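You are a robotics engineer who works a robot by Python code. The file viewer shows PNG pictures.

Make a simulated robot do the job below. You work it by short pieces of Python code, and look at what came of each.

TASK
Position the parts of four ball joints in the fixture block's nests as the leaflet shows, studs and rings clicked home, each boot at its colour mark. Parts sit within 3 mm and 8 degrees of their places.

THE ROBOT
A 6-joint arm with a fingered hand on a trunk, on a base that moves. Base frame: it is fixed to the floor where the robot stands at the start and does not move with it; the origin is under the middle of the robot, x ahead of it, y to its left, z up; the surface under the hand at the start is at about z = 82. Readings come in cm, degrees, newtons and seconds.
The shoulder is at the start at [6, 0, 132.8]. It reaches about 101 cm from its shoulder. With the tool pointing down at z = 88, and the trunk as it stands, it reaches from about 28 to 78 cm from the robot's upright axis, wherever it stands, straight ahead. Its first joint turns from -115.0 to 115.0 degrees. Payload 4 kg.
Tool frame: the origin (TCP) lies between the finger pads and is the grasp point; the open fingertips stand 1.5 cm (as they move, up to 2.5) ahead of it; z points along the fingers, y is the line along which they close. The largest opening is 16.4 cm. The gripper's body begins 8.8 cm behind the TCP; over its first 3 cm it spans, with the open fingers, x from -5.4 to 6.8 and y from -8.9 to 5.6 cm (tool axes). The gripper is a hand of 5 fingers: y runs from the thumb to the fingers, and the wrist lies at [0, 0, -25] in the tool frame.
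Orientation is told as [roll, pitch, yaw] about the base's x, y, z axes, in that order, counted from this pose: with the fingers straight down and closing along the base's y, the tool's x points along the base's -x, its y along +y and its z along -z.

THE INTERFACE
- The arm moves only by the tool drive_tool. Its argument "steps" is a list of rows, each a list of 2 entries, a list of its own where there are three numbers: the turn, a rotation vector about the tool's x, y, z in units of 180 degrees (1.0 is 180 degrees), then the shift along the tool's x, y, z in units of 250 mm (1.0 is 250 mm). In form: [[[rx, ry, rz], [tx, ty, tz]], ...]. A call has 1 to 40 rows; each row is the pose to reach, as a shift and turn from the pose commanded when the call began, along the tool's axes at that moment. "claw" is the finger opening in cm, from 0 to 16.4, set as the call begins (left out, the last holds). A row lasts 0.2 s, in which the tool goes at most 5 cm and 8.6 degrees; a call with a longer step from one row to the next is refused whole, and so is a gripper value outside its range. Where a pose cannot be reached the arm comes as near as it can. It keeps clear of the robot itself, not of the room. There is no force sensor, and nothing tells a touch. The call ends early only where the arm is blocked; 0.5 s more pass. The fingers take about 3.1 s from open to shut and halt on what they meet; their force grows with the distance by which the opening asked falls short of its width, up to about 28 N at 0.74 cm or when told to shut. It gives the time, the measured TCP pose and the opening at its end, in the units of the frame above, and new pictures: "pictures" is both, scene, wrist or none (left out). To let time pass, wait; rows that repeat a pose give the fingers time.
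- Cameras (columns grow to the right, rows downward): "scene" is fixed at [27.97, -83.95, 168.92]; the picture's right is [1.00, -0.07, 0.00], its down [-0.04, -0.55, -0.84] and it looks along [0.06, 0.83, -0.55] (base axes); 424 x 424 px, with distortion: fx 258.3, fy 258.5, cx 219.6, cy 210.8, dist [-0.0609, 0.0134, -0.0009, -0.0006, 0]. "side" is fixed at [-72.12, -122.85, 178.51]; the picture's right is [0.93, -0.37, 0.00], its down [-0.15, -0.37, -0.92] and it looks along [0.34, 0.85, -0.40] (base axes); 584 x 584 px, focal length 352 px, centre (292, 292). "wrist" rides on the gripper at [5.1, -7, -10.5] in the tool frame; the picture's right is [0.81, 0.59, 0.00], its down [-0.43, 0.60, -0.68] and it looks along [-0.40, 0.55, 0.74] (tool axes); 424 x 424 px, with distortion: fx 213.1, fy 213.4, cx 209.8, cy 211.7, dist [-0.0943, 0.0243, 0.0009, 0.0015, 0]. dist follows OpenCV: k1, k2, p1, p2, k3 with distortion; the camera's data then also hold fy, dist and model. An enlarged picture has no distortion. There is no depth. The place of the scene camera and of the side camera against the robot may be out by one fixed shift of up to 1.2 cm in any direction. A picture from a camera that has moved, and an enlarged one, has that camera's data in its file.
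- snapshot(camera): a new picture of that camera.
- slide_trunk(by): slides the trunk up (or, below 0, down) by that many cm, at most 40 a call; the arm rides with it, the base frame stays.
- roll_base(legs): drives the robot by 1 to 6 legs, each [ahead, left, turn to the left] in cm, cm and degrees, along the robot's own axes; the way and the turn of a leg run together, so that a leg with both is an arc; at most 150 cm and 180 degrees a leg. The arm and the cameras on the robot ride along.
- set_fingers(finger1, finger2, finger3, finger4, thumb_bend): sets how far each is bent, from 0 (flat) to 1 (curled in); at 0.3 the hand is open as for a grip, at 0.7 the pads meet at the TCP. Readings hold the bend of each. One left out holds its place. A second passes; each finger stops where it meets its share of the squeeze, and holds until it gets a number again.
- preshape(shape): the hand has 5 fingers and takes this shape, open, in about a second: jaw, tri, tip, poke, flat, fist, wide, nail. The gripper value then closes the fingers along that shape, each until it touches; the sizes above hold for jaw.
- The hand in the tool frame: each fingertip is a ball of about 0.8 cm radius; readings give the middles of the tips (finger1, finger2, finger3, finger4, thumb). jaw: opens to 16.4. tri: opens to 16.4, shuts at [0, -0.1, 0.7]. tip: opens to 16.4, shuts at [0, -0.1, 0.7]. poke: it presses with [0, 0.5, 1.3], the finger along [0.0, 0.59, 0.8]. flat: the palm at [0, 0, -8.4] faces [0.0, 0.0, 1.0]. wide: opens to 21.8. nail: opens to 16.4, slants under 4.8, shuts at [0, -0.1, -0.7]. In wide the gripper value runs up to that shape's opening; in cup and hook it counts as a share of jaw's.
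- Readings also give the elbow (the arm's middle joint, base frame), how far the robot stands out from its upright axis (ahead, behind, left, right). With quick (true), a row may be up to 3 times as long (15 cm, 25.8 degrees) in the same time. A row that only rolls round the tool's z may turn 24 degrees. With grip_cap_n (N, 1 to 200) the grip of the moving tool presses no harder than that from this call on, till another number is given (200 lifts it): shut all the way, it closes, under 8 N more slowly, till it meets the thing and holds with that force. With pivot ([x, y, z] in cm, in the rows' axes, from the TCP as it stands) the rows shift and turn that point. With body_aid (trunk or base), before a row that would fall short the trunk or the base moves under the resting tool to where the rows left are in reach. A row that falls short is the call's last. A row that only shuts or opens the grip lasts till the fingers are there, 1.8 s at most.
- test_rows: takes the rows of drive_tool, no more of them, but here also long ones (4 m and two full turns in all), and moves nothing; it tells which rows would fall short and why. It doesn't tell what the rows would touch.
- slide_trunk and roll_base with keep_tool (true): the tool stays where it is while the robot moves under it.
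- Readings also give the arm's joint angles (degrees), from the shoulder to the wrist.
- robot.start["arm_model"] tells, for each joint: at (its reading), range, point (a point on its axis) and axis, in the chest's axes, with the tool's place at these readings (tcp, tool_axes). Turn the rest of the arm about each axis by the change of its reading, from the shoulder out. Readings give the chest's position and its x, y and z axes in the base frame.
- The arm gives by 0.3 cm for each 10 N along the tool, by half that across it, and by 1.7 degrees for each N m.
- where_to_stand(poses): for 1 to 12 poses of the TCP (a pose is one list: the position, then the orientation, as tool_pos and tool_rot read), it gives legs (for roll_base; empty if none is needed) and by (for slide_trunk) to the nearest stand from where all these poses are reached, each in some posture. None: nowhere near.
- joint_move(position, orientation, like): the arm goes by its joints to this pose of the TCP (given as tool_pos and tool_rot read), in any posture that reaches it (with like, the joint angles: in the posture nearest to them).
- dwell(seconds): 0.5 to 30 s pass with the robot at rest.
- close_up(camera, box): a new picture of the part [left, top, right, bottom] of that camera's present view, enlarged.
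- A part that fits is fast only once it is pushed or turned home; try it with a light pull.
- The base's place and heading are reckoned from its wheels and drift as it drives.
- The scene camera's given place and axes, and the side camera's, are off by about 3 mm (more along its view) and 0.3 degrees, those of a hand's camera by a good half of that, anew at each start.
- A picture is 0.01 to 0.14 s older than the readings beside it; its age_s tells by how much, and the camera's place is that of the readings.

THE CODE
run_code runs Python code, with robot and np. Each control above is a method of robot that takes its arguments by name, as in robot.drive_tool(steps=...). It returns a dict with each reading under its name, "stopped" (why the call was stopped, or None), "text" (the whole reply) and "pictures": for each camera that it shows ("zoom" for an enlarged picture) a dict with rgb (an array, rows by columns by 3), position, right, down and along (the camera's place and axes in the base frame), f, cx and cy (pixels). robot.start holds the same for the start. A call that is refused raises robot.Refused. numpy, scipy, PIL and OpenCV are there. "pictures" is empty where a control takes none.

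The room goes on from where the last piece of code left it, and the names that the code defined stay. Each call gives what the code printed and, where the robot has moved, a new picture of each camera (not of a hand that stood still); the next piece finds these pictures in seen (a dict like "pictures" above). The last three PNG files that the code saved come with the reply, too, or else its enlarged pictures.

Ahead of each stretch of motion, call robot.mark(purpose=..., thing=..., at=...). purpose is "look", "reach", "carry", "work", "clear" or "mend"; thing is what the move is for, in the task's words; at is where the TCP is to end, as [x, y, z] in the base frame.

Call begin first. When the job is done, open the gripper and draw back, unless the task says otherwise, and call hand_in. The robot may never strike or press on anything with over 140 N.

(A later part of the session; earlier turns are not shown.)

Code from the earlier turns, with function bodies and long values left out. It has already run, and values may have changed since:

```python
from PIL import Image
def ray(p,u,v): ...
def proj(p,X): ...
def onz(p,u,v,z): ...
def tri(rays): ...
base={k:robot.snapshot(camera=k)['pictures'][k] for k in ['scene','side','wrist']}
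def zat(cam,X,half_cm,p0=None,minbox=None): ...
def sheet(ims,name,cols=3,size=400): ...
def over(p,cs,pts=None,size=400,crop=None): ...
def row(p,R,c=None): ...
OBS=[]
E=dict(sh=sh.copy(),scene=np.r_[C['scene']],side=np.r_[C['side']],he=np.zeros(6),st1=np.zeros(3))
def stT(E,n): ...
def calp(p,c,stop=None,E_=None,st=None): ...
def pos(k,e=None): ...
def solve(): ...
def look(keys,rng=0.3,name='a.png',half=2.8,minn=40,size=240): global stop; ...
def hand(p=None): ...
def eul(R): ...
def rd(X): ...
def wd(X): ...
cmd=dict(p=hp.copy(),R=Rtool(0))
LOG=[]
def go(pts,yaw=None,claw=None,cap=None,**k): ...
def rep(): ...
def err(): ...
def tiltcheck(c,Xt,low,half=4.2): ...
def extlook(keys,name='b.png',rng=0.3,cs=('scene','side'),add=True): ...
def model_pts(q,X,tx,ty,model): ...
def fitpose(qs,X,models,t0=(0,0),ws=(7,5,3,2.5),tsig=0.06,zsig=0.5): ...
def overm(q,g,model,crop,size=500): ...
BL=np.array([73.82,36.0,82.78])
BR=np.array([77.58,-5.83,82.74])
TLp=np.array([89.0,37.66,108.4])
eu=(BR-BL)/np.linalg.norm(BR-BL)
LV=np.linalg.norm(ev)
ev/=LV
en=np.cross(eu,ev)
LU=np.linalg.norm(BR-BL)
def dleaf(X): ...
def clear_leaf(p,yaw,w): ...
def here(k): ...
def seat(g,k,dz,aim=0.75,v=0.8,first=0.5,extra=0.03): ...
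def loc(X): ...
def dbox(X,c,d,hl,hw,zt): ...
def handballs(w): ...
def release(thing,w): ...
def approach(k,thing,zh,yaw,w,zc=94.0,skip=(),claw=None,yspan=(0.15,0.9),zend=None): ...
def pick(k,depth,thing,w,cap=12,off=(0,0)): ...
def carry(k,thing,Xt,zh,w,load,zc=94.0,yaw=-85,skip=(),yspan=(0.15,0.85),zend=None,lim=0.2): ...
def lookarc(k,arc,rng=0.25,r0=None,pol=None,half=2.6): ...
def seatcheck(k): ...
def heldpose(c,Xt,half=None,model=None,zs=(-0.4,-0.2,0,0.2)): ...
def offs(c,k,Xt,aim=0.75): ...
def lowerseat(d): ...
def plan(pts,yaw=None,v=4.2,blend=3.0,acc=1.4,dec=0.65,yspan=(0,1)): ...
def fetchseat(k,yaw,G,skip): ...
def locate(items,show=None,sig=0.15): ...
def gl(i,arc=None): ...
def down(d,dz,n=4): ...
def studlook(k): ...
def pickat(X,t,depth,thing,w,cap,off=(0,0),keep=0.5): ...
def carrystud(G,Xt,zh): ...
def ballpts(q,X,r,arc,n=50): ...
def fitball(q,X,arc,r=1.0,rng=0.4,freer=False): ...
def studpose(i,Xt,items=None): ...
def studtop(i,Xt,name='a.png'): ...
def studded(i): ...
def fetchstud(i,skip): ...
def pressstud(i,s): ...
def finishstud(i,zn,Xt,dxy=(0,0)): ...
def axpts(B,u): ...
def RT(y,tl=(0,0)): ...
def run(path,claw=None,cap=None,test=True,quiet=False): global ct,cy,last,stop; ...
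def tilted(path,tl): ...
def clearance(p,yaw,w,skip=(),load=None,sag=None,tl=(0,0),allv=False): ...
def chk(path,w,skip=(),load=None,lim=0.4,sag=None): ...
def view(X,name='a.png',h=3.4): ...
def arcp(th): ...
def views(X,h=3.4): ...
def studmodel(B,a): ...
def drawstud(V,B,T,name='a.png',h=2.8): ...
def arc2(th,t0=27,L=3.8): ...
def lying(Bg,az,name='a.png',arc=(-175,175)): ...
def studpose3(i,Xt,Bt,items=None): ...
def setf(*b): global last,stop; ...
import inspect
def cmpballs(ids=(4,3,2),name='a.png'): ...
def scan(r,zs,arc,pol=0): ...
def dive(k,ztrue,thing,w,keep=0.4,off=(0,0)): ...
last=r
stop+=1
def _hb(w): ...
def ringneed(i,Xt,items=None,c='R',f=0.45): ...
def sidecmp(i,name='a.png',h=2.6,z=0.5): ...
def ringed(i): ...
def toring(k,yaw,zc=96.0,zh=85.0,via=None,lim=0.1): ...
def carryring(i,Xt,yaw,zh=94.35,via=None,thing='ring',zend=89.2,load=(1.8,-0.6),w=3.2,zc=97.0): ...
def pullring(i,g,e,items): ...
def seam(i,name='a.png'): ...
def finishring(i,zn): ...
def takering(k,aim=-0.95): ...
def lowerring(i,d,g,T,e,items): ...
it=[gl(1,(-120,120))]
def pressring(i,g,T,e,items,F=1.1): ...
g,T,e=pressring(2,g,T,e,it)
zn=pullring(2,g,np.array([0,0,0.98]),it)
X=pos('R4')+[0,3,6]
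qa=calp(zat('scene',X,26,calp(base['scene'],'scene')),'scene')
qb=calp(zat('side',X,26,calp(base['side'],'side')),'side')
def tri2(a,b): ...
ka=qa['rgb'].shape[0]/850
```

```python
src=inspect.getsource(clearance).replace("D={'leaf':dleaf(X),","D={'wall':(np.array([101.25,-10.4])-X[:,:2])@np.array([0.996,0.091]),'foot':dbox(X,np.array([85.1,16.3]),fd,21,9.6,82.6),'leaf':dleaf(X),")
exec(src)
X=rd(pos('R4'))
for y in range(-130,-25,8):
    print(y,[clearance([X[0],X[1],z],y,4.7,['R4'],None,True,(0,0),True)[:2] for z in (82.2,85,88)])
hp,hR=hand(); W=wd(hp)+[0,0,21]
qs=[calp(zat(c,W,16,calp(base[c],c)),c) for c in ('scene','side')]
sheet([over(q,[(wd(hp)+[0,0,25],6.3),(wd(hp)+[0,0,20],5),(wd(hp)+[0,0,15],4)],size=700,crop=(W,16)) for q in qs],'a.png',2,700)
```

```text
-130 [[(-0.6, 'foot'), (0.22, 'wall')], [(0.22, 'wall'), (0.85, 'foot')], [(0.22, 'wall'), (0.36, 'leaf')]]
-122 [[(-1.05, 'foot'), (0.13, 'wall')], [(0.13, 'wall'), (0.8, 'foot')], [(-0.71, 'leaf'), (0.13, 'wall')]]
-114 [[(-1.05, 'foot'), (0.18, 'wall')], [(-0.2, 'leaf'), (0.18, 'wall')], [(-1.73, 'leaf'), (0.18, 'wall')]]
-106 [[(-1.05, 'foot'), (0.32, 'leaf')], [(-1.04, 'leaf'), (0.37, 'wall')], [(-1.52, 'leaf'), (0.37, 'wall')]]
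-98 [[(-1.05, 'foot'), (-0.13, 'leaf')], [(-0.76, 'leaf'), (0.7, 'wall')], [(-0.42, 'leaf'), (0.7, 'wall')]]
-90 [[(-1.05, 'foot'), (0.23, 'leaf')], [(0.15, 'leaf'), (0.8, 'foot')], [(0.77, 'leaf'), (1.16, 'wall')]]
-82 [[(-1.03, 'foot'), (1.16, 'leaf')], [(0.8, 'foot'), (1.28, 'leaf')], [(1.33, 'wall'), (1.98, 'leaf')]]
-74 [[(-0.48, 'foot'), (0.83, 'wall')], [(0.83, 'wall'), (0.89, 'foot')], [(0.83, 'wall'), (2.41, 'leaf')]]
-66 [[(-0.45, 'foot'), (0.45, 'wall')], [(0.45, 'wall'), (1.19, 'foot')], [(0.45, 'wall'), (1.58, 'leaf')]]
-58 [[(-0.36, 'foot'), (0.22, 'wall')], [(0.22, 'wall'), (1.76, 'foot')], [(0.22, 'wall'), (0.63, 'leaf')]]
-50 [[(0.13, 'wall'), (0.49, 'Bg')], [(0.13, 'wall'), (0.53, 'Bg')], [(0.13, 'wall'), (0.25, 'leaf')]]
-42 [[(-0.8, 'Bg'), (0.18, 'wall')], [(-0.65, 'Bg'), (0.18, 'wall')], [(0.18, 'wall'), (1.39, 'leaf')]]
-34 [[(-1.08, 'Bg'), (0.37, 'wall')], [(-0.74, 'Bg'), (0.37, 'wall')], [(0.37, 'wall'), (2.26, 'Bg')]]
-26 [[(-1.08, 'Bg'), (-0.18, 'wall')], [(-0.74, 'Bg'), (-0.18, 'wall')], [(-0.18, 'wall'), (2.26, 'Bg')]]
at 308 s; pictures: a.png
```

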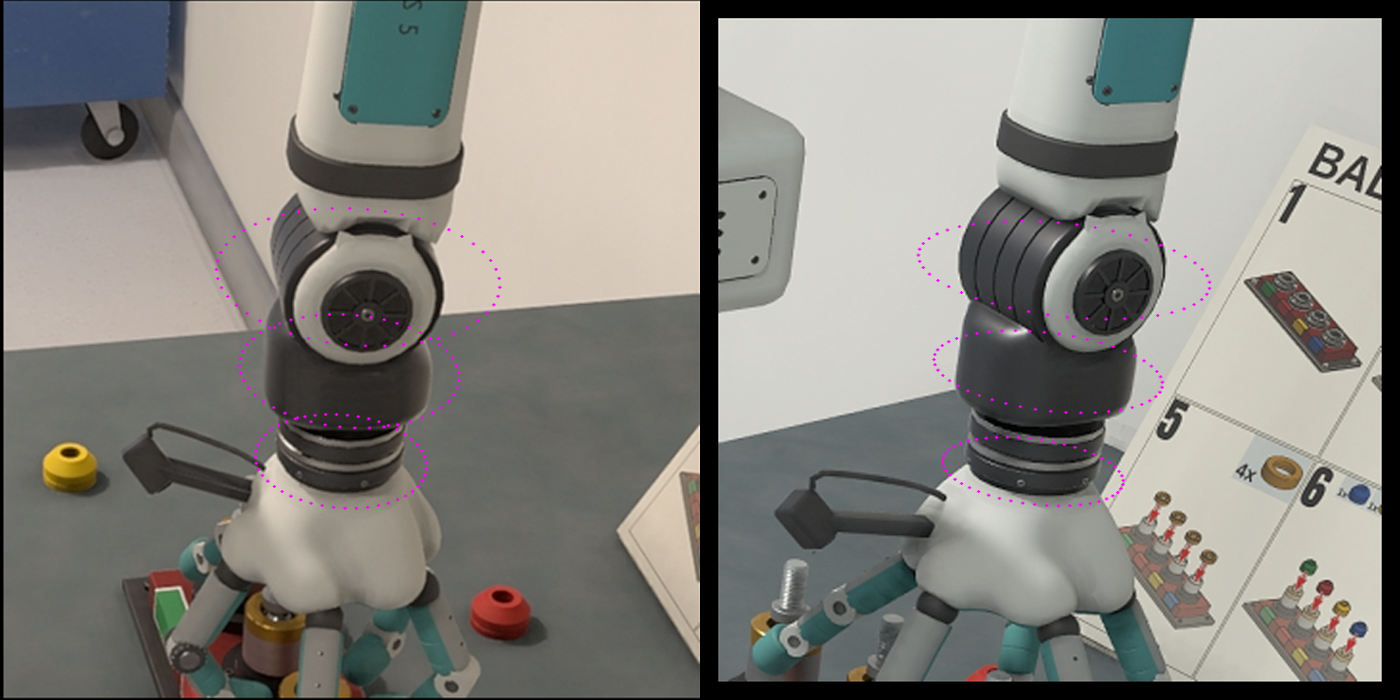

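```python
ims=[]
for c in ('scene','side'):
    X=np.array([42,-5,30.]); q=calp(zat(c,X,55,calp(base[c],c)),c)
    ims.append(over(q,[(np.array([20.7,5.1,2]),30.8),(np.array([20.7,5.1,22]),30.8)],size=800,crop=(X,55),pts=[proj(q,np.array([44,-26.4,z])) for z in (0,20,40,60)]))
sheet(ims,'a.png',2,800)
X=rd(pos('R4')); print(X); print(robot.where_to_stand(poses=[[X[0],X[1],82.2,0,0,-55]])['text'])
```

```text
[ 93.22 -12.4   83.18]
legs: [[15.0, -7.5, 0.0]]
by: -30.0
at 308 s; pictures: scene, wrist, side, a.png
```

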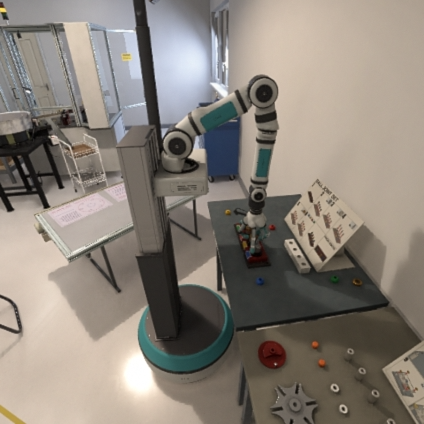

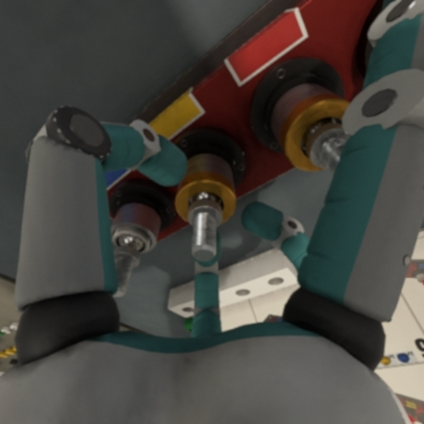

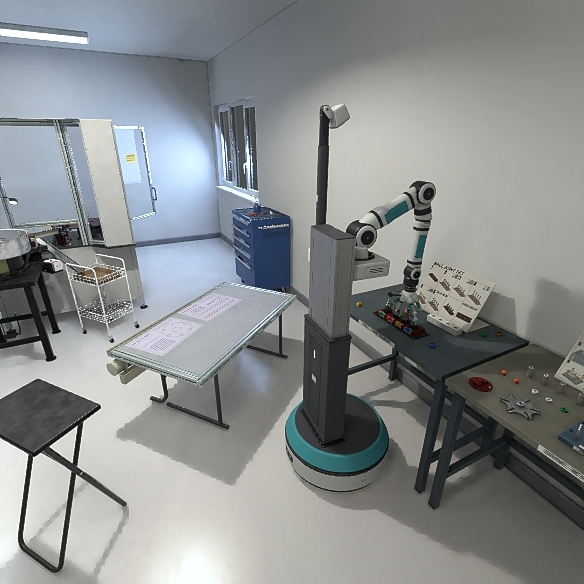

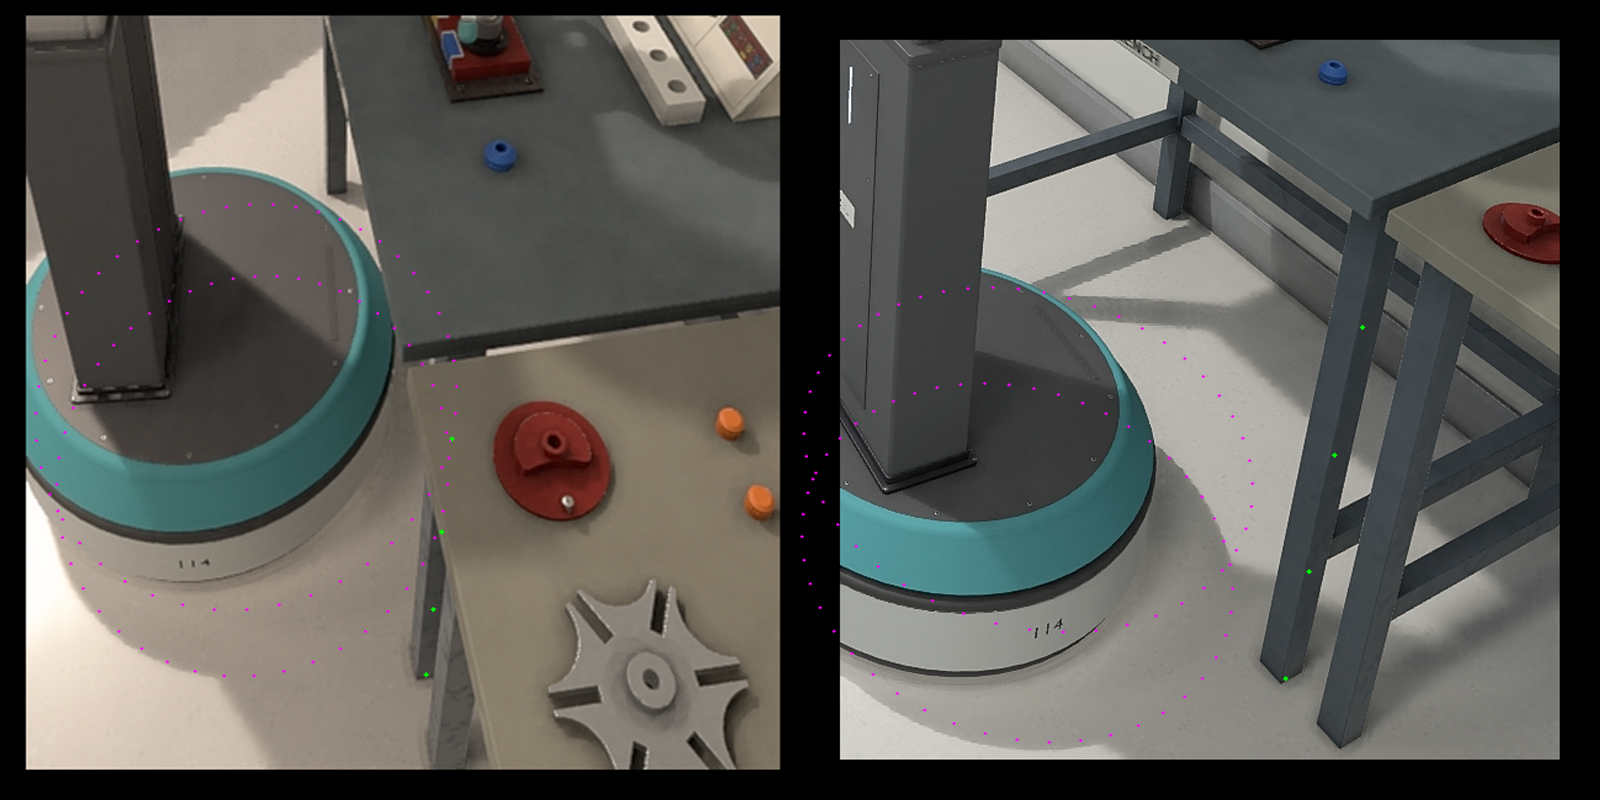

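```python
D=np.array([7.9,-10.3,0]); X=rd(pos('R4'))
for dd in (0,0.7,1.4):
    P_=[cmd['p']+[0,0,8],np.array([66,-15,95.])-D,np.array([88,-17,89.])-D,X-D+[dd,0,2],X-D+[dd,0,-1.3]]
    print(dd,robot.test_rows(steps=[row(p,RT(y)) for p,y in zip(P_,(-85,-70,-55,-55,-55))])['text'][:300])
for k,z in (('G1',98.5),('G2',98.5),('Bb',95),('By',84),('Bg',84)):
    P_=[cmd['p']+[0,0,8],np.r_[rd(pos(k))[:2],z-4]-D]
    print(k,robot.test_rows(steps=[row(p,RT(-85)) for p in P_])['text'][:200].split('\n')[0])
```

```text
0 every row is in reach
fingertips at the last pose, as now bent (base frame): [[75.8, 4.9, 83.0], [86.1, 0.8, 82.7], [88.2, -2.3, 82.7], [88.5, -13.3, 82.9], [82.6, -3.9, 82.8]]
0.7 every row is in reach
fingertips at the last pose, as now bent (base frame): [[76.5, 4.9, 83.0], [86.8, 0.8, 82.7], [88.9, -2.2, 82.7], [89.2, -13.3, 82.9], [83.3, -3.9, 82.7]]
1.4 every row is in reach
fingertips at the last pose, as now bent (base frame): [[77.2, 4.9, 83.0], [87.5, 0.8, 82.7], [89.6, -2.3, 82.7], [89.9, -13.3, 82.9], [84.0, -3.9, 82.7]]
G1 every row is in reach
G2 every row is in reach
Bb every row is in reach
By every row is in reach
Bg every row is in reach
at 308 s; pictures: scene, wrist, side
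```

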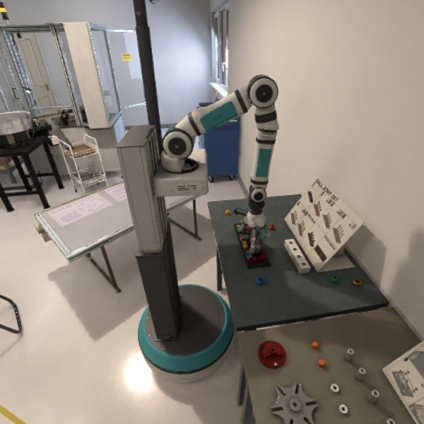

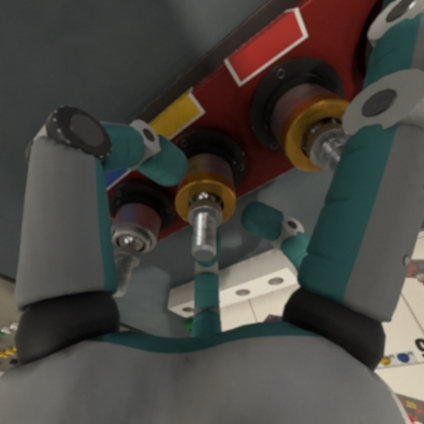

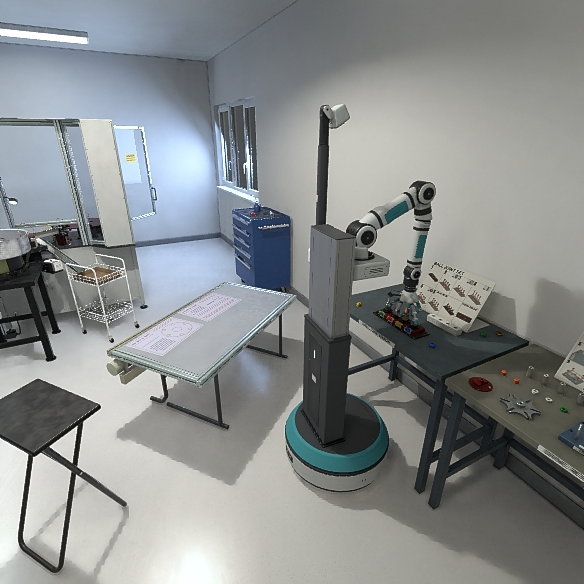

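```python
p=cmd['p'].copy(); robot.mark(purpose='clear',thing='ring',at=[p[0],p[1],96.3])
go([[p[0],p[1],96.3]]); ch0=np.array(last['chest position']) if 'chest position' in last else None; print(list(last))
hp0,hR0=hand(); e0=hp0-cmd['p']; dR=hR0@cmd['R'].T
look(['G1','Bb'],rng=0.3,minn=35)
X=rd(pos('R4')); robot.mark(purpose='reach',thing='ring',at=[X[0],X[1],82.25])
r=robot.roll_base(legs=[[7.95,-10.25,0]]); last=r; stop+=1; print(r['text'])
```

```text
t 309.8 n 6 cmd [51.49 13.72 96.3 ] err [-0.08 -0.05 -0.04] rot [ -0.11  -0.09 -85.18] w 4.83 
['stopped', 'text', 't', 'tool_pos', 'tool_rot', 'width', 'shape', 'bend', 'fingertips', 'joint angles', 'elbow', "joints allow a turn about the tool's z of", 'trunk travel left (down, up)', 'robot x, y, heading', 'stands out', 'chest position', 'chest axes', 'pictures']
G1 d [-0.07  0.07] r 1.797 n 39 
Bb d [ 0.12 -0.25] r 0.582 n 0 REJ
t: 311.5
tool_pos: [59.38, 3.1, 96.2]
tool_rot: [-0.1, 0.0, -85.3]
width: 4.83
shape: nail
bend: [0.0, 0.63, 0.63, 0.0, 0.52]
fingertips: [[11.19, -3.72, -1.06], [1.75, 2.51, -0.87], [-1.85, 2.55, -0.82], [-11.33, -3.67, -1.1], [-0.04, -3.1, -0.85]]
joint angles: [3.6, 39.7, 0.0, 136.6, 0.2, 3.8, -8.7]
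elbow: [52.63, 3.39, 161.4]
trunk travel left (down, up): [-89.6, 9.4]
robot x, y, heading: [21.19, 5.05, -0.2]
stands out: [45.7, 35.2, 30.8, 30.8]
chest position: [21.47, 5.19, 136.8]
chest axes: [[1.0, -0.0024, -0.0015], [0.0024, 1.0, -0.0005], [0.0015, 0.0005, 1.0]]
at 312 s; pictures: scene, wrist, side, a.png
```

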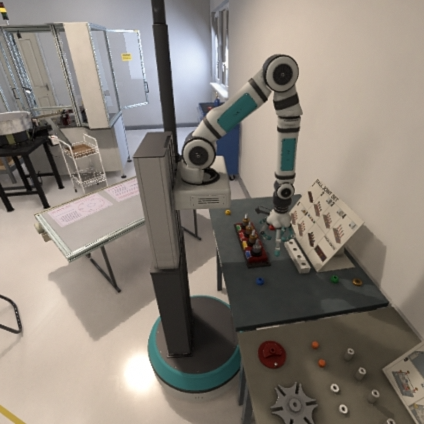

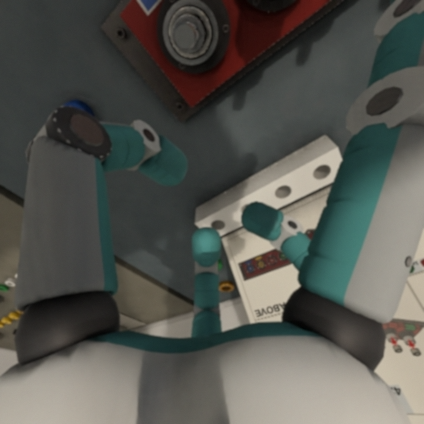

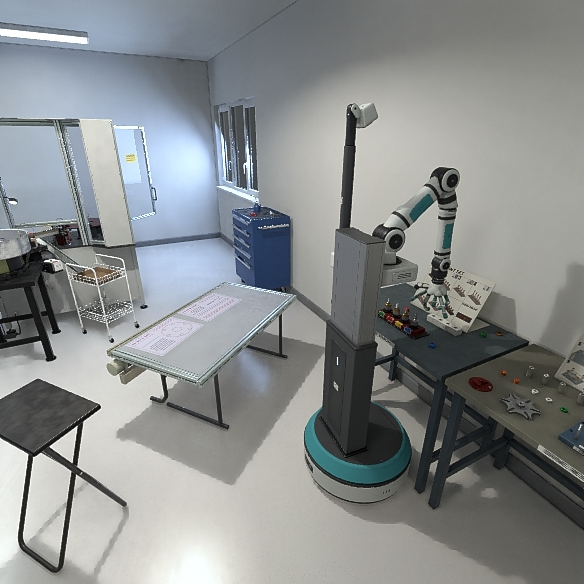

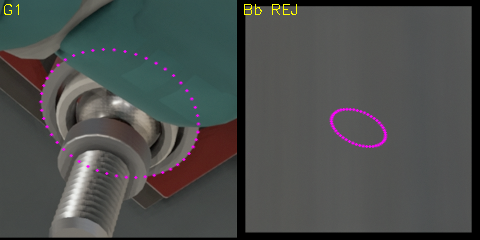

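```python
solve(); stand=2; E['st2']=E['st1'].copy(); print(E['st1'])
hp,hR=hand(); print(hp,eul(hR)); cmd['p']=0.5*(hp+np.array(last['tool_pos']))-np.array([-0.08,-0.03,-0.04]); cy=-85.0; cmd['R']=RT(cy); LOG.append((cmd['p'].copy(),cy,hp,hR,np.array(last['tool_pos']),last['tool_rot']))
look(['G1','R4','Bg','N1'],rng=0.6,size=300); solve(); print(E['st2'])
```

```text
[-0.34 -0.42 -0.02]
[59.51  3.23 96.27] [ -0.07  -0.13 -85.25]
G1 d [ 0.17 -0.25] r 1.796 n 82 
R4 d [ 0.06 -0.36] r 1.069 n 90 
Bg d [ 0.57 -0.67] r 0.494 n 11 REJ
N1 d [ 0.11 -0.46] r 2.043 n 65 
[-0.48 -0.05  0.  ]
at 312 s; pictures: a.png
```

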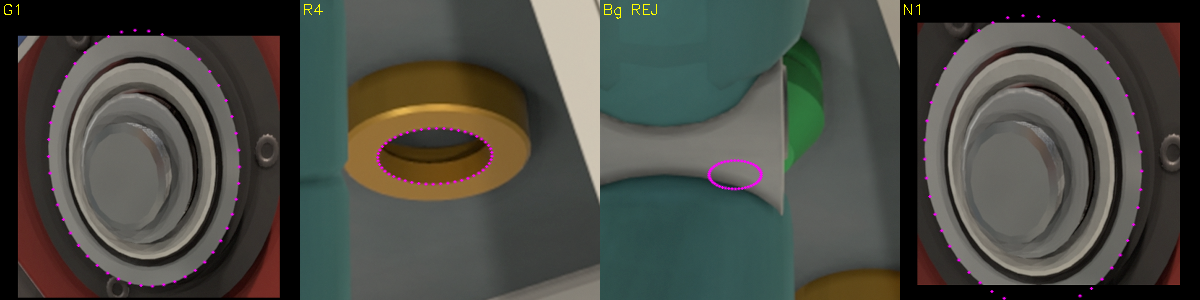

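```python
OBS[:]=[o for o in OBS if not(o['k']=='N1' and o['s']==stop)]; solve(); print(E['st2'],pos('R4'),pos('G1'),pos('N1'))
X=rd(pos('R4')); print(X); H=X+[-0.15,-0.1,0]; H[2]=85.2
path=plan([[72,-13.5,94.0],[86.5,-17.0,88.5],[H[0]-0.3,H[1]-1.5,86.6],H],-55,yspan=(0.05,0.6),blend=4,dec=0.5)
for q,y in path: print(np.round(q,1),round(y),clearance(q,y,4.4,['R4'],None,False,(0,0),True))
print(robot.test_rows(steps=[row(q,RT(y)) for q,y in path]+[row(np.r_[H[:2],81.9],RT(-55))])['text'])
```

```text
[-0.51 -0.15  0.15] [ 92.88 -12.84  83.18] [51.58  6.34 89.21] [51.57  6.37 86.81]
[ 93.32 -12.79  83.18]
[60.   2.6 96.2] -85 [(3.81, 'G2'), (4.68, 'G1'), (7.48, 'G3')]
[61.2  0.9 96. ] -84 [(4.72, 'G2'), (6.02, 'G1'), (9.28, 'G3')]
[63.2 -1.7 95.6] -80 [(5.17, 'G1'), (6.79, 'G2'), (9.55, 'N1')]
[65.6 -4.9 95.2] -75 [(6.13, 'G1'), (9.45, 'rack'), (9.69, 'N1')]
[67.9 -8.1 94.7] -71 [(8.74, 'G1'), (8.99, 'rack'), (10.33, 'block')]
[ 70.4 -11.2  94.3] -66 [(8.66, 'rack'), (9.69, 'leaf'), (11.66, 'block')]
[ 73.4 -13.6  93.4] -61 [(7.54, 'leaf'), (8.55, 'rack'), (10.15, 'Bg')]
[ 77.  -14.7  92.1] -56 [(4.77, 'leaf'), (7.03, 'rack'), (8.27, 'Bg')]
[ 80.6 -15.6  90.8] -55 [(2.65, 'leaf'), (5.85, 'rack'), (6.42, 'Bg')]
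[ 83.7 -16.3  89.5] -55 [(3.2, 'leaf'), (5.22, 'Bg'), (5.38, 'rack')]
[ 86.6 -16.4  88.5] -55 [(4.45, 'leaf'), (4.95, 'Bg'), (5.38, 'rack')]
[ 89.  -15.9  87.8] -55 [(2.53, 'leaf'), (4.42, 'Bg'), (4.83, 'wall')]
[ 90.9 -15.2  87.2] -55 [(1.38, 'leaf'), (2.89, 'wall'), (3.36, 'Bg')]
[ 92.2 -14.4  86.6] -55 [(1.01, 'leaf'), (1.46, 'wall'), (2.82, 'Bg')]
[ 93.  -13.7  85.9] -55 [(0.66, 'wall'), (1.27, 'leaf'), (2.63, 'Bg')]
[ 93.1 -13.1  85.4] -55 [(0.47, 'wall'), (1.48, 'leaf'), (2.68, 'Bg')]
[ 93.2 -12.9  85.2] -55 [(0.4, 'wall'), (1.6, 'leaf'), (2.66, 'foot')]
every row is in reach
fingertips at the last pose, as now bent (base frame): [[83.5, -5.9, 83.0], [93.9, -10.1, 82.7], [96.0, -13.2, 82.7], [96.3, -24.4, 83.0], [90.4, -14.8, 82.7]]
at 312 s; pictures: scene, wrist, side
```

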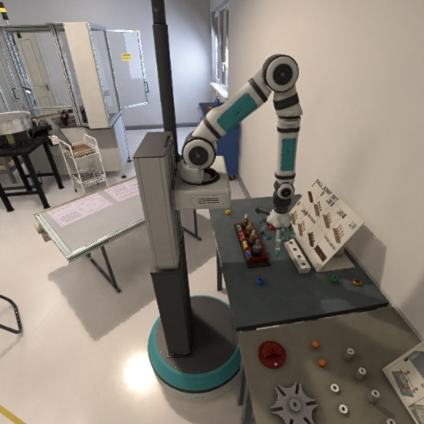

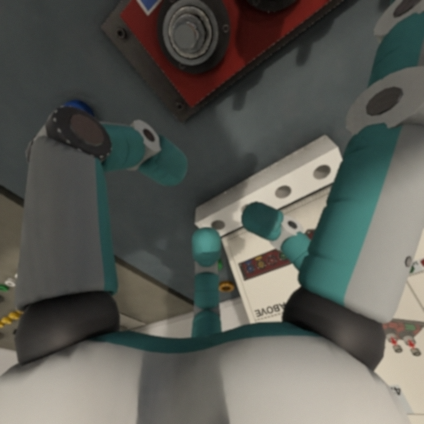

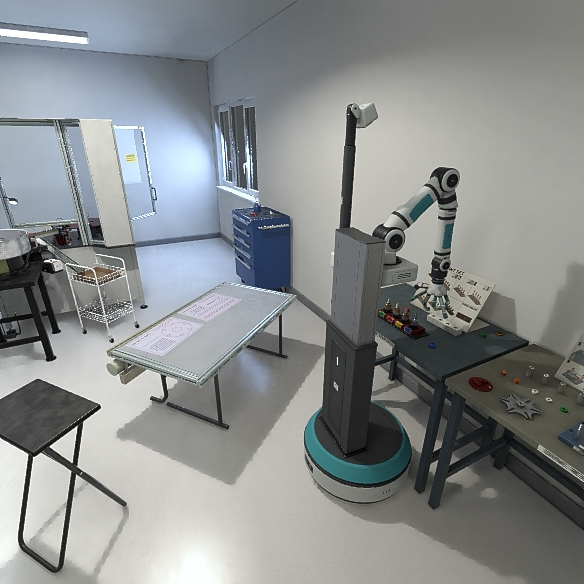

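```python
H=X+[-0.55,-0.35,0]; H[2]=85.0
path=plan([[72,-13.8,94.0],[86.0,-17.3,88.3],[H[0]-0.4,H[1]-1.6,86.3],H],-55,yspan=(0.05,0.6),blend=4,dec=0.5)
chk(path,4.4,['R4'],None,0.7)
robot.mark(purpose='reach',thing='ring',at=[X[0],X[1],82.25]); run(path,4.4); print(last['fingertips'],last['joint angles'])
look(['R4','Bg'],rng=0.4,size=300); solve(); print(E['st2'],pos('R4'))
Xv=pos('R4')+[0,2,4]; qa=calp(zat('scene',Xv,14,calp(base['scene'],'scene')),'scene'); qb=calp(zat('side',Xv,14,calp(base['side'],'side')),'side'); sheet([qa,qb],'b.png',2,850)
```

```text
least clearance (0.82, 'wall') at 16 of 17
t 315.6 n 17 cmd [ 92.77 -13.14  85.  ] err [-0.17 -0.37  0.12] rot [  0.1    0.07 -55.23] w 4.63 
[[11.36, -3.63, -1.05], [1.73, 2.46, -0.82], [-1.72, 2.45, -0.69], [-11.33, -3.67, -1.1], [0.0, -2.98, -0.79]] [15.8, 86.8, 0.0, 46.0, 0.1, 47.2, -50.8]
R4 d [-0.12 -0.17] r 1.074 n 87 
Bg d [-0.11 -0.17] r 0.630 n 62 
[-0.47 -0.08  0.22] [ 92.89 -12.84  83.18]
at 316 s; pictures: scene, wrist, side, a.png, b.png
```

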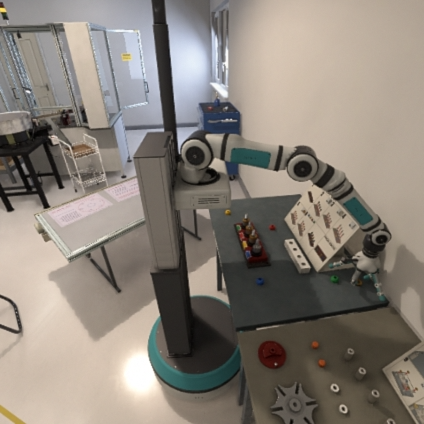

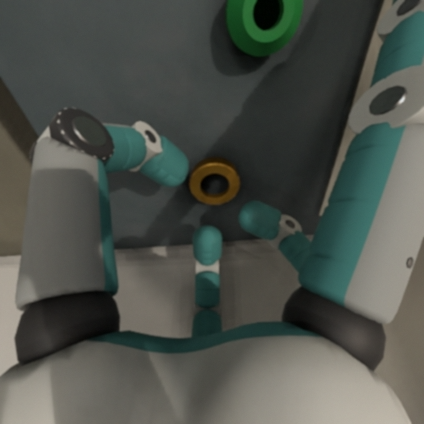

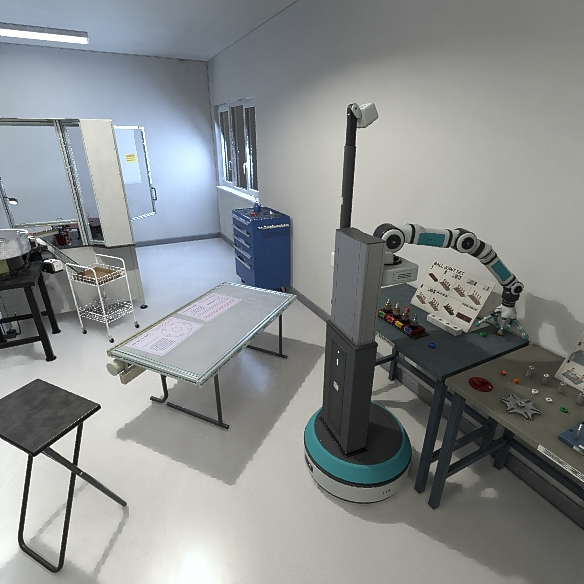

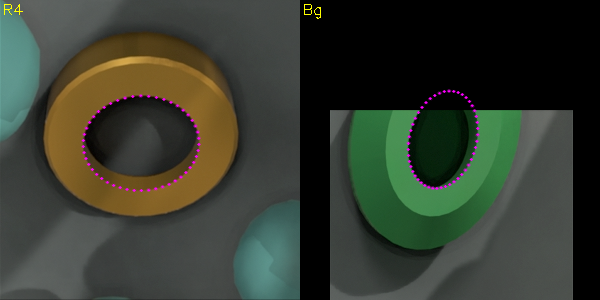

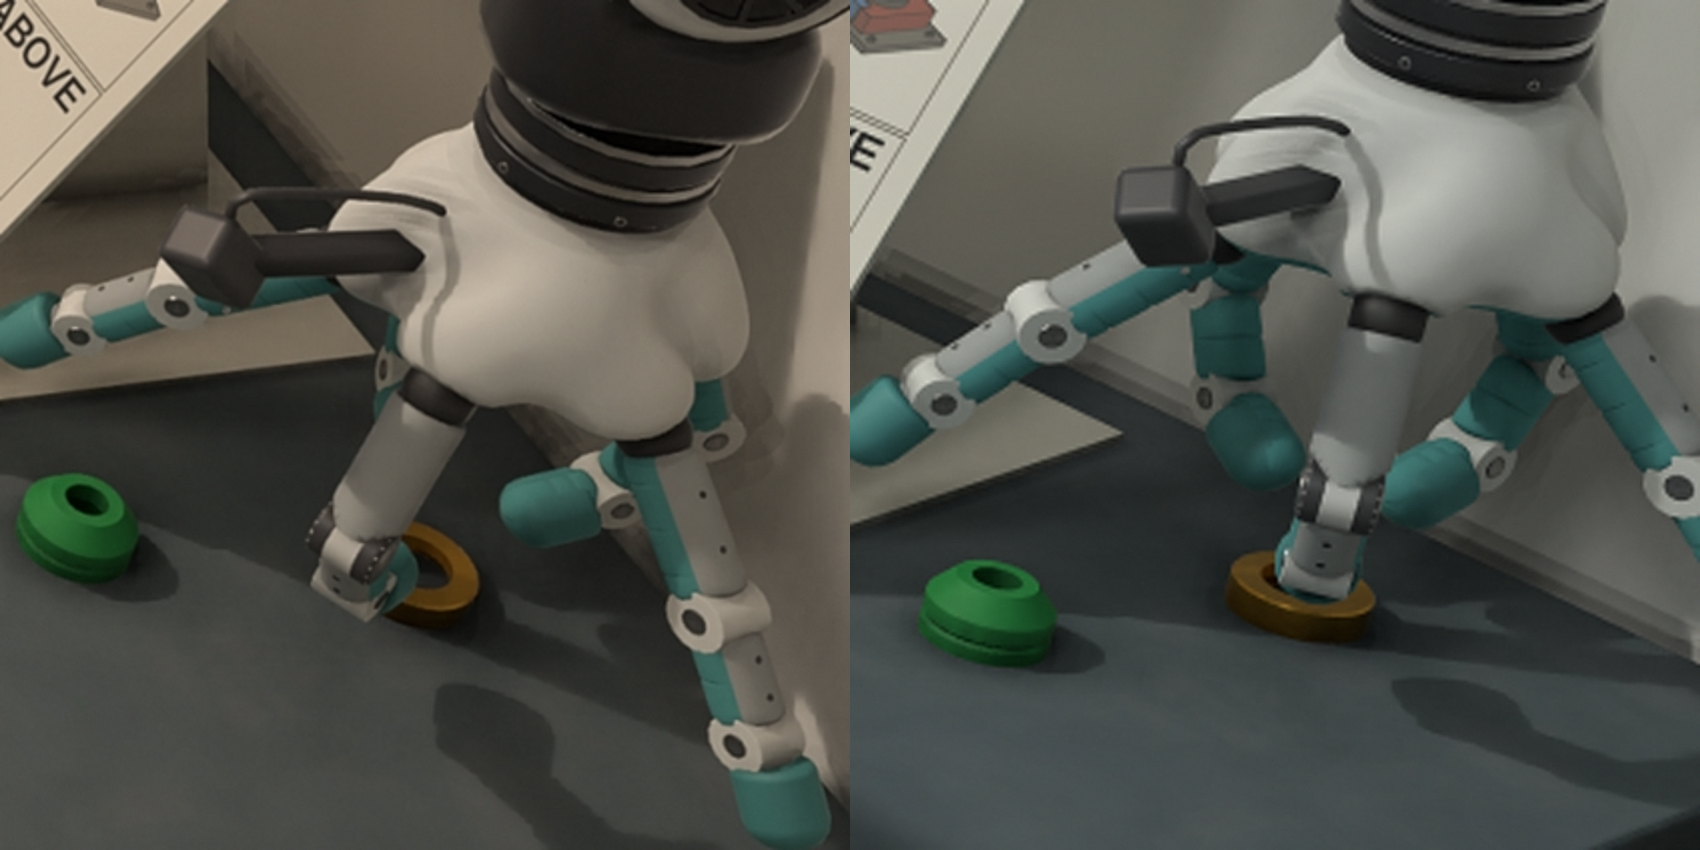

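```python
hp,hR=hand(); hw=wd(hp); Rw=stT(E,stand)[0]@hR
a=np.radians(126); u=Rw@np.array([np.cos(a),np.sin(a),0]); n=np.cross([0,0,1],u); ka=qa['rgb'].shape[0]/850
for nm,uv in (('pip',(716,442)),('dip',(622,510))):
    o,d_=ray(qa,uv[0]*ka,uv[1]*ka); k=((hw-0.85*n-o)@n)/(d_@n); Q=o+k*d_; print(nm,Q,'r',(Q-hw)@u,'z',Q[2]-hw[2],'to wall',(np.array([101.25,-10.4])-(Q+0.85*n)[:2])@np.array([0.996,0.091]))
p0=robot.snapshot(camera='wrist')['pictures']['wrist']; z=calp(robot.close_up(camera='wrist',box=[100,150,340,390])['pictures']['zoom'],'wrist',stop)
im=over(z,[],size=900,pts=[proj(z,np.array([100.5-0.1*(y+12.1),y,82.25])) for y in range(-22,0,2)]+[proj(z,np.array([x,-5.5+0.09*(x-77.55),82.55])) for x in range(78,97,2)]); Image.fromarray(im).save('a.png')
print(hw,pos('R4'),here('R4')-hp)
```

```text
pip [ 99.22 -14.42  89.58] r 7.00960466172007 z 4.463283338769855 to wall 2.296299188498474
dip [ 97.34 -14.39  86.8 ] r 5.128289609920106 z 1.6798107468965213 to wall 4.165032711197184
[ 92.23 -13.45  85.12] [ 92.89 -12.84  83.18] [ 0.63  0.55 -1.94]
at 316 s; pictures: a.png
```

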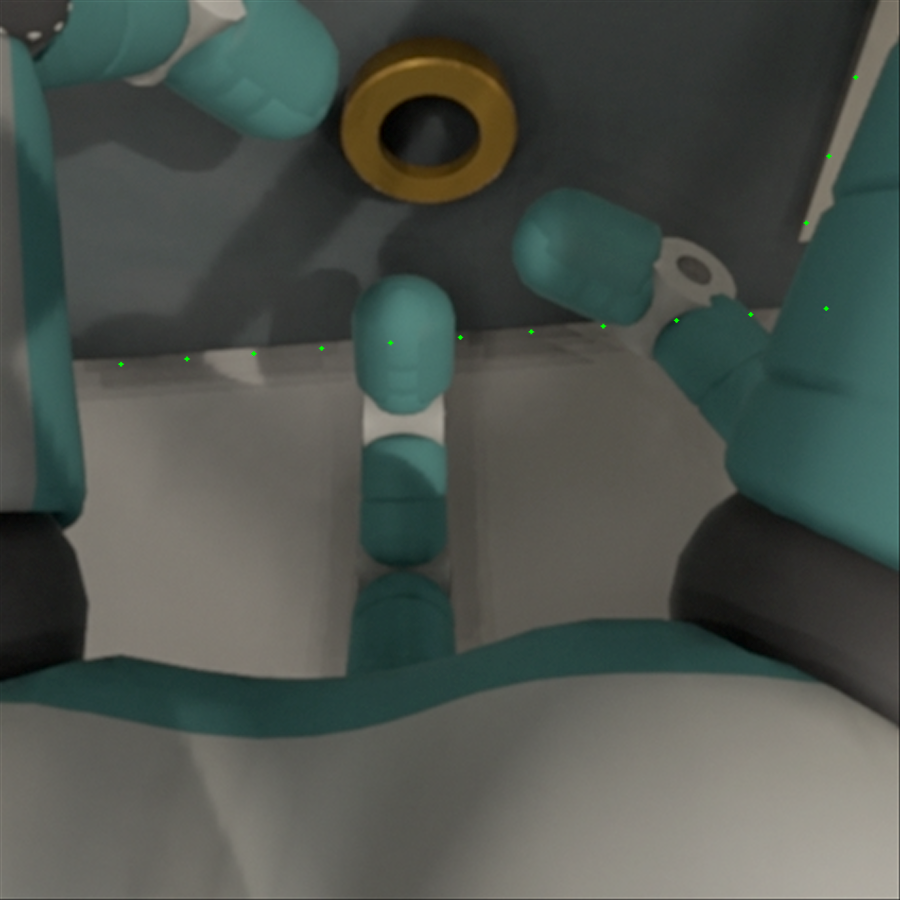

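```python
exec(inspect.getsource(takering).replace("def takering(k,aim=-0.95)","def takering(k,aim=-0.95,off=(-0.03,-0.05))").replace("None,off=(-0.03,-0.05))","None,off=off)"))
g=takering('R4',off=(-0.05,0.05))
qa=calp(zat('scene',Xv,14,calp(base['scene'],'scene')),'scene'); qb=calp(zat('side',Xv,14,calp(base['side'],'side')),'side'); sheet([qa,qb],'b.png',2,700)
```

```text
t 316.9 n 5 cmd [ 93.3  -12.77  82.12] err [-0.12  0.02  0.02] rot [ -0.08   0.19 -55.23] w 4.63 
held R top [ 93.33 -12.64  83.2 ] tool [ 0.01  0.18 -1.07] lean deg [0.05 0.08] bottom [ 93.32 -12.65  82.25] n 194/215 rms 0.27 [194]
[[11.36, -3.63, -1.05], [1.73, 2.46, -0.82], [-1.72, 2.45, -0.69], [-11.33, -3.67, -1.1], [0.0, -2.98, -0.79]]
t 317.9 n 2 cmd [ 93.3  -12.77  82.23] err [-0.11 -0.17 -0.1 ] rot [  0.05   0.05 -55.23] w 3.26 
[[11.15, -3.59, -1.07], [1.4, 1.88, -0.69], [-1.39, 1.91, -0.72], [-11.18, -3.76, -1.1], [0.02, -2.51, -0.84]]
held R top [ 93.14 -13.02  83.  ] tool [-0.03 -0.09 -0.87] lean deg [-0.05  0.13] bottom [ 93.15 -13.02  82.05] n 180/215 rms 0.26 [180, 178, 178]
at 318 s; pictures: scene, wrist, side, a.png, b.png
```

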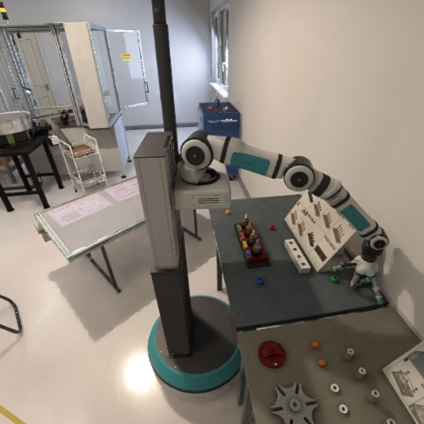

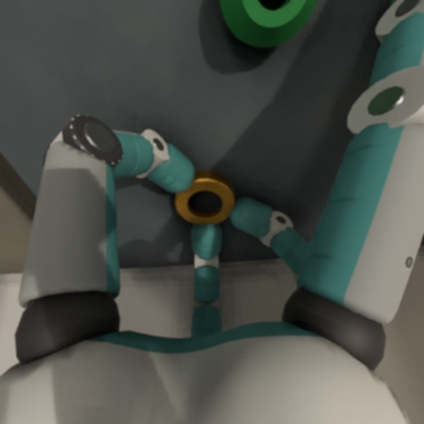

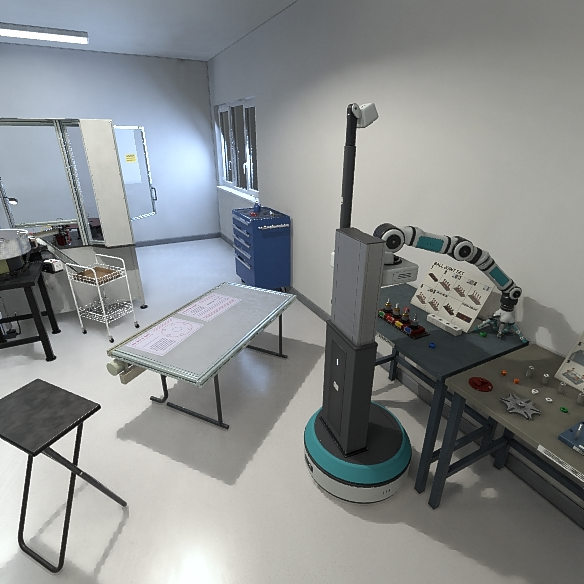

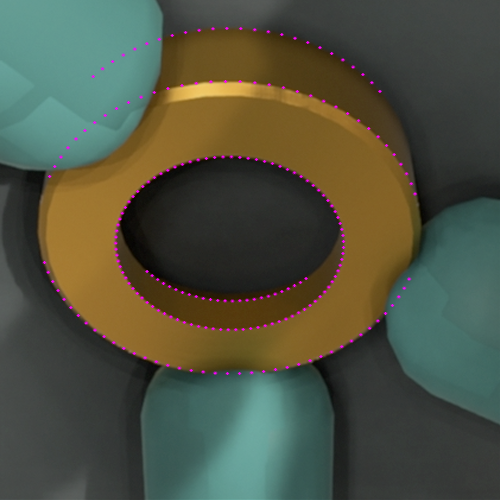

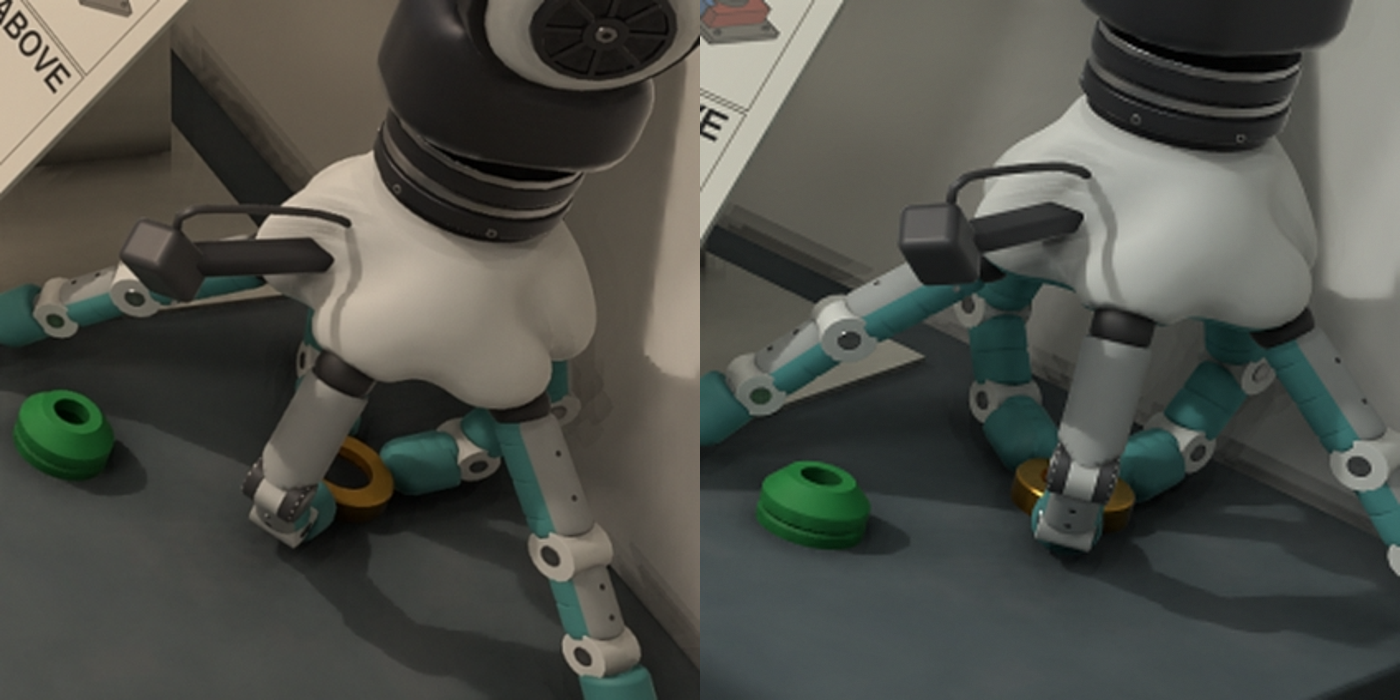

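```python
print([clearance(cmd['p']+[0,0,z],cy,3.2,[],None,True,(0,0),True) for z in (2,4)])
T=rd(pos('G1')); robot.mark(purpose='carry',thing='ring',at=[T[0],T[1],89.3])
r=robot.slide_trunk(by=4.0); last=r; stop+=1; cmd['p']=cmd['p']+[0,0,4.0]; hp,hR=hand(); LOG.append((cmd['p'].copy(),cy,hp,hR,np.array(last['tool_pos']),last['tool_rot'])); print(r['t'],err(),r['fingertips'])
g=heldpose('R',g['tool'],zs=(-0.1,0,0.2)); sheet([g['im']],'a.png',1,500)
```

```text
[[(0.53, 'wall'), (1.46, 'Bg'), (1.53, 'foot')], [(0.53, 'wall'), (1.25, 'leaf'), (1.9, 'Bg')]]
319.0 [-0.09 -0.09  0.02] [[9.4, -2.98, 0.17], [1.46, 1.8, -0.7], [-1.31, 1.76, -0.8], [-9.65, -3.06, 0.09], [0.03, -2.37, -0.9]]
held R top [ 93.09 -12.95  86.96] tool [-0.01 -0.16 -0.7 ] lean deg [-6.94 -2.83] bottom [ 93.2  -12.9   86.01] n 177/215 rms 0.27 [175, 177, 89]
at 319 s; pictures: scene, wrist, side, a.png
```

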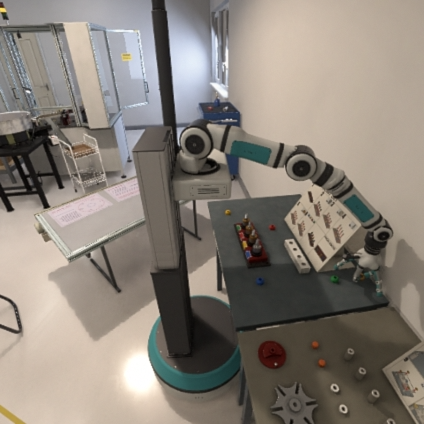

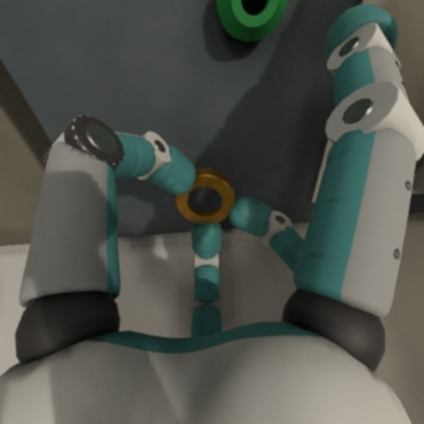

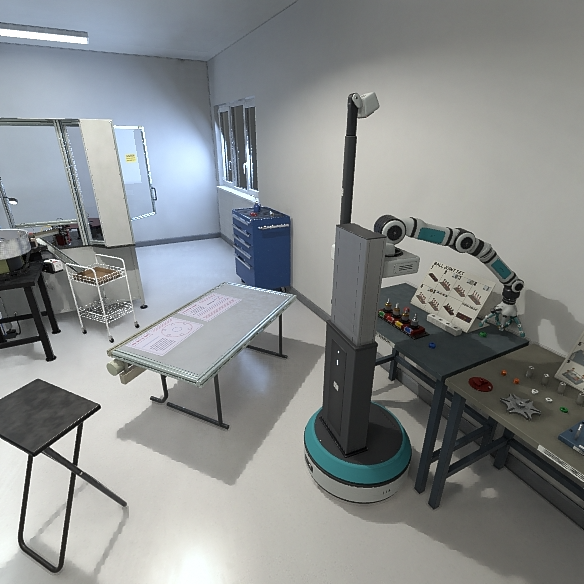

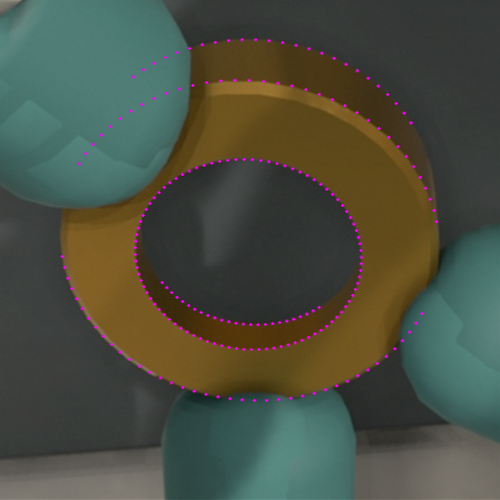

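```python
p=cmd['p'].copy(); best=[]
for dx in np.arange(-2.5,0.1,0.5):
    for dy in np.arange(-2,0.6,0.5):
        for y in (-55,-60,-65,-70):
            q=np.array([p[0]+dx,p[1]+dy,82.15]); c=clearance(q,y,3.2,[],None,True); rho=np.hypot(q[0]-27.4,q[1]-5.2)
            best.append((c[0],dx,dy,y,c[1],round(float(np.hypot(rho,140.8-107.15)),1)))
for b in sorted([b for b in best if b[-1]<75.3],reverse=True)[:10]: print(b)
print(clearance(np.r_[p[:2],82.15],cy,3.2,[],None,True,(0,0),True))
```

```text
(0.12, np.float64(-1.5), np.float64(-0.5), -55, 'foot', 75.0)
(0.08, np.float64(-2.0), np.float64(-2.0), -65, 'Bg', 74.9)
(0.05, np.float64(-1.5), np.float64(-1.5), -60, 'Bg', 75.2)
(-0.05, np.float64(-2.0), np.float64(-0.5), -55, 'Bg', 74.5)
(-0.08, np.float64(-1.5), np.float64(-1.0), -60, 'foot', 75.1)
(-0.11, np.float64(-2.0), np.float64(-1.0), -60, 'foot', 74.7)
(-0.15, np.float64(-2.5), np.float64(-1.0), -60, 'foot', 74.2)
(-0.17, np.float64(-2.5), np.float64(-0.5), -55, 'Bg', 74.1)
(-0.21, np.float64(-1.5), np.float64(-1.5), -65, 'foot', 75.2)
(-0.22, np.float64(-2.5), np.float64(-2.0), -65, 'Bg', 74.5)
[(-0.19, 'foot'), (0.53, 'wall'), (1.42, 'Bg')]
at 319 s; pictures: none, as the robot has not moved
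```

```python
Xt=g['tool']; p=cmd['p'].copy()
path=plan([[90.5,-16.0,87.2],[79,-16.0,88.0],[66,-10.5,88.6],[61,-5.5,89.5]],-70,v=2.8,acc=0.45,dec=0.45,blend=4,yspan=(0.4,1.0))
chk(path,3.2,[],(1.8,-0.2),0.4); print([clearance(q,y,3.2,(),(1.8,-0.2)) for q,y in path])
run(path); print(last['fingertips'])
g=heldpose('R',Xt,zs=(-0.1,0,0.2)); print('lean in tool',np.degrees((hand()[1].T@g['ax'])[:2]),'before',np.degrees((RT(-55).T@np.radians([-6.94,-2.83,57]))[:2])); sheet([g['im']],'a.png',1,500)
```

```text
least clearance (0.6, 'wall') at 0 of 19
[(0.75, 'wall'), (0.71, 'leaf'), (0.74, 'leaf'), (1.3, 'Bg'), (1.78, 'Bg'), (3.49, 'Bg'), (3.19, 'leaf'), (2.67, 'leaf'), (3.06, 'leaf'), (2.81, 'rack'), (3.87, 'rack'), (3.57, 'rack'), (3.08, 'rack'), (3.61, 'rack'), (4.1, 'block'), (2.69, 'G1'), (1.62, 'G1'), (1.02, 'G1'), (0.8, 'G1')]
t 323.3 n 19 cmd [61.  -5.5 89.5] err [-0.23  0.05  0.21] rot [ -0.03  -0.17 -69.96] w 3.08 
[[9.4, -2.98, 0.17], [1.37, 1.81, -0.83], [-1.24, 1.83, -0.77], [-9.5, -2.93, 0.27], [0.03, -2.37, -0.9]]
held R top [60.64 -5.52 90.38] tool [-0.03 -0.15 -0.67] lean deg [-7.37 -3.01] bottom [60.76 -5.47 89.44] n 158/215 rms 0.50 [158, 153, 82]
lean in tool [-0.46 -7.99] before [ 1.66 -7.31]
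at 323 s; pictures: scene, wrist, side, a.png
```

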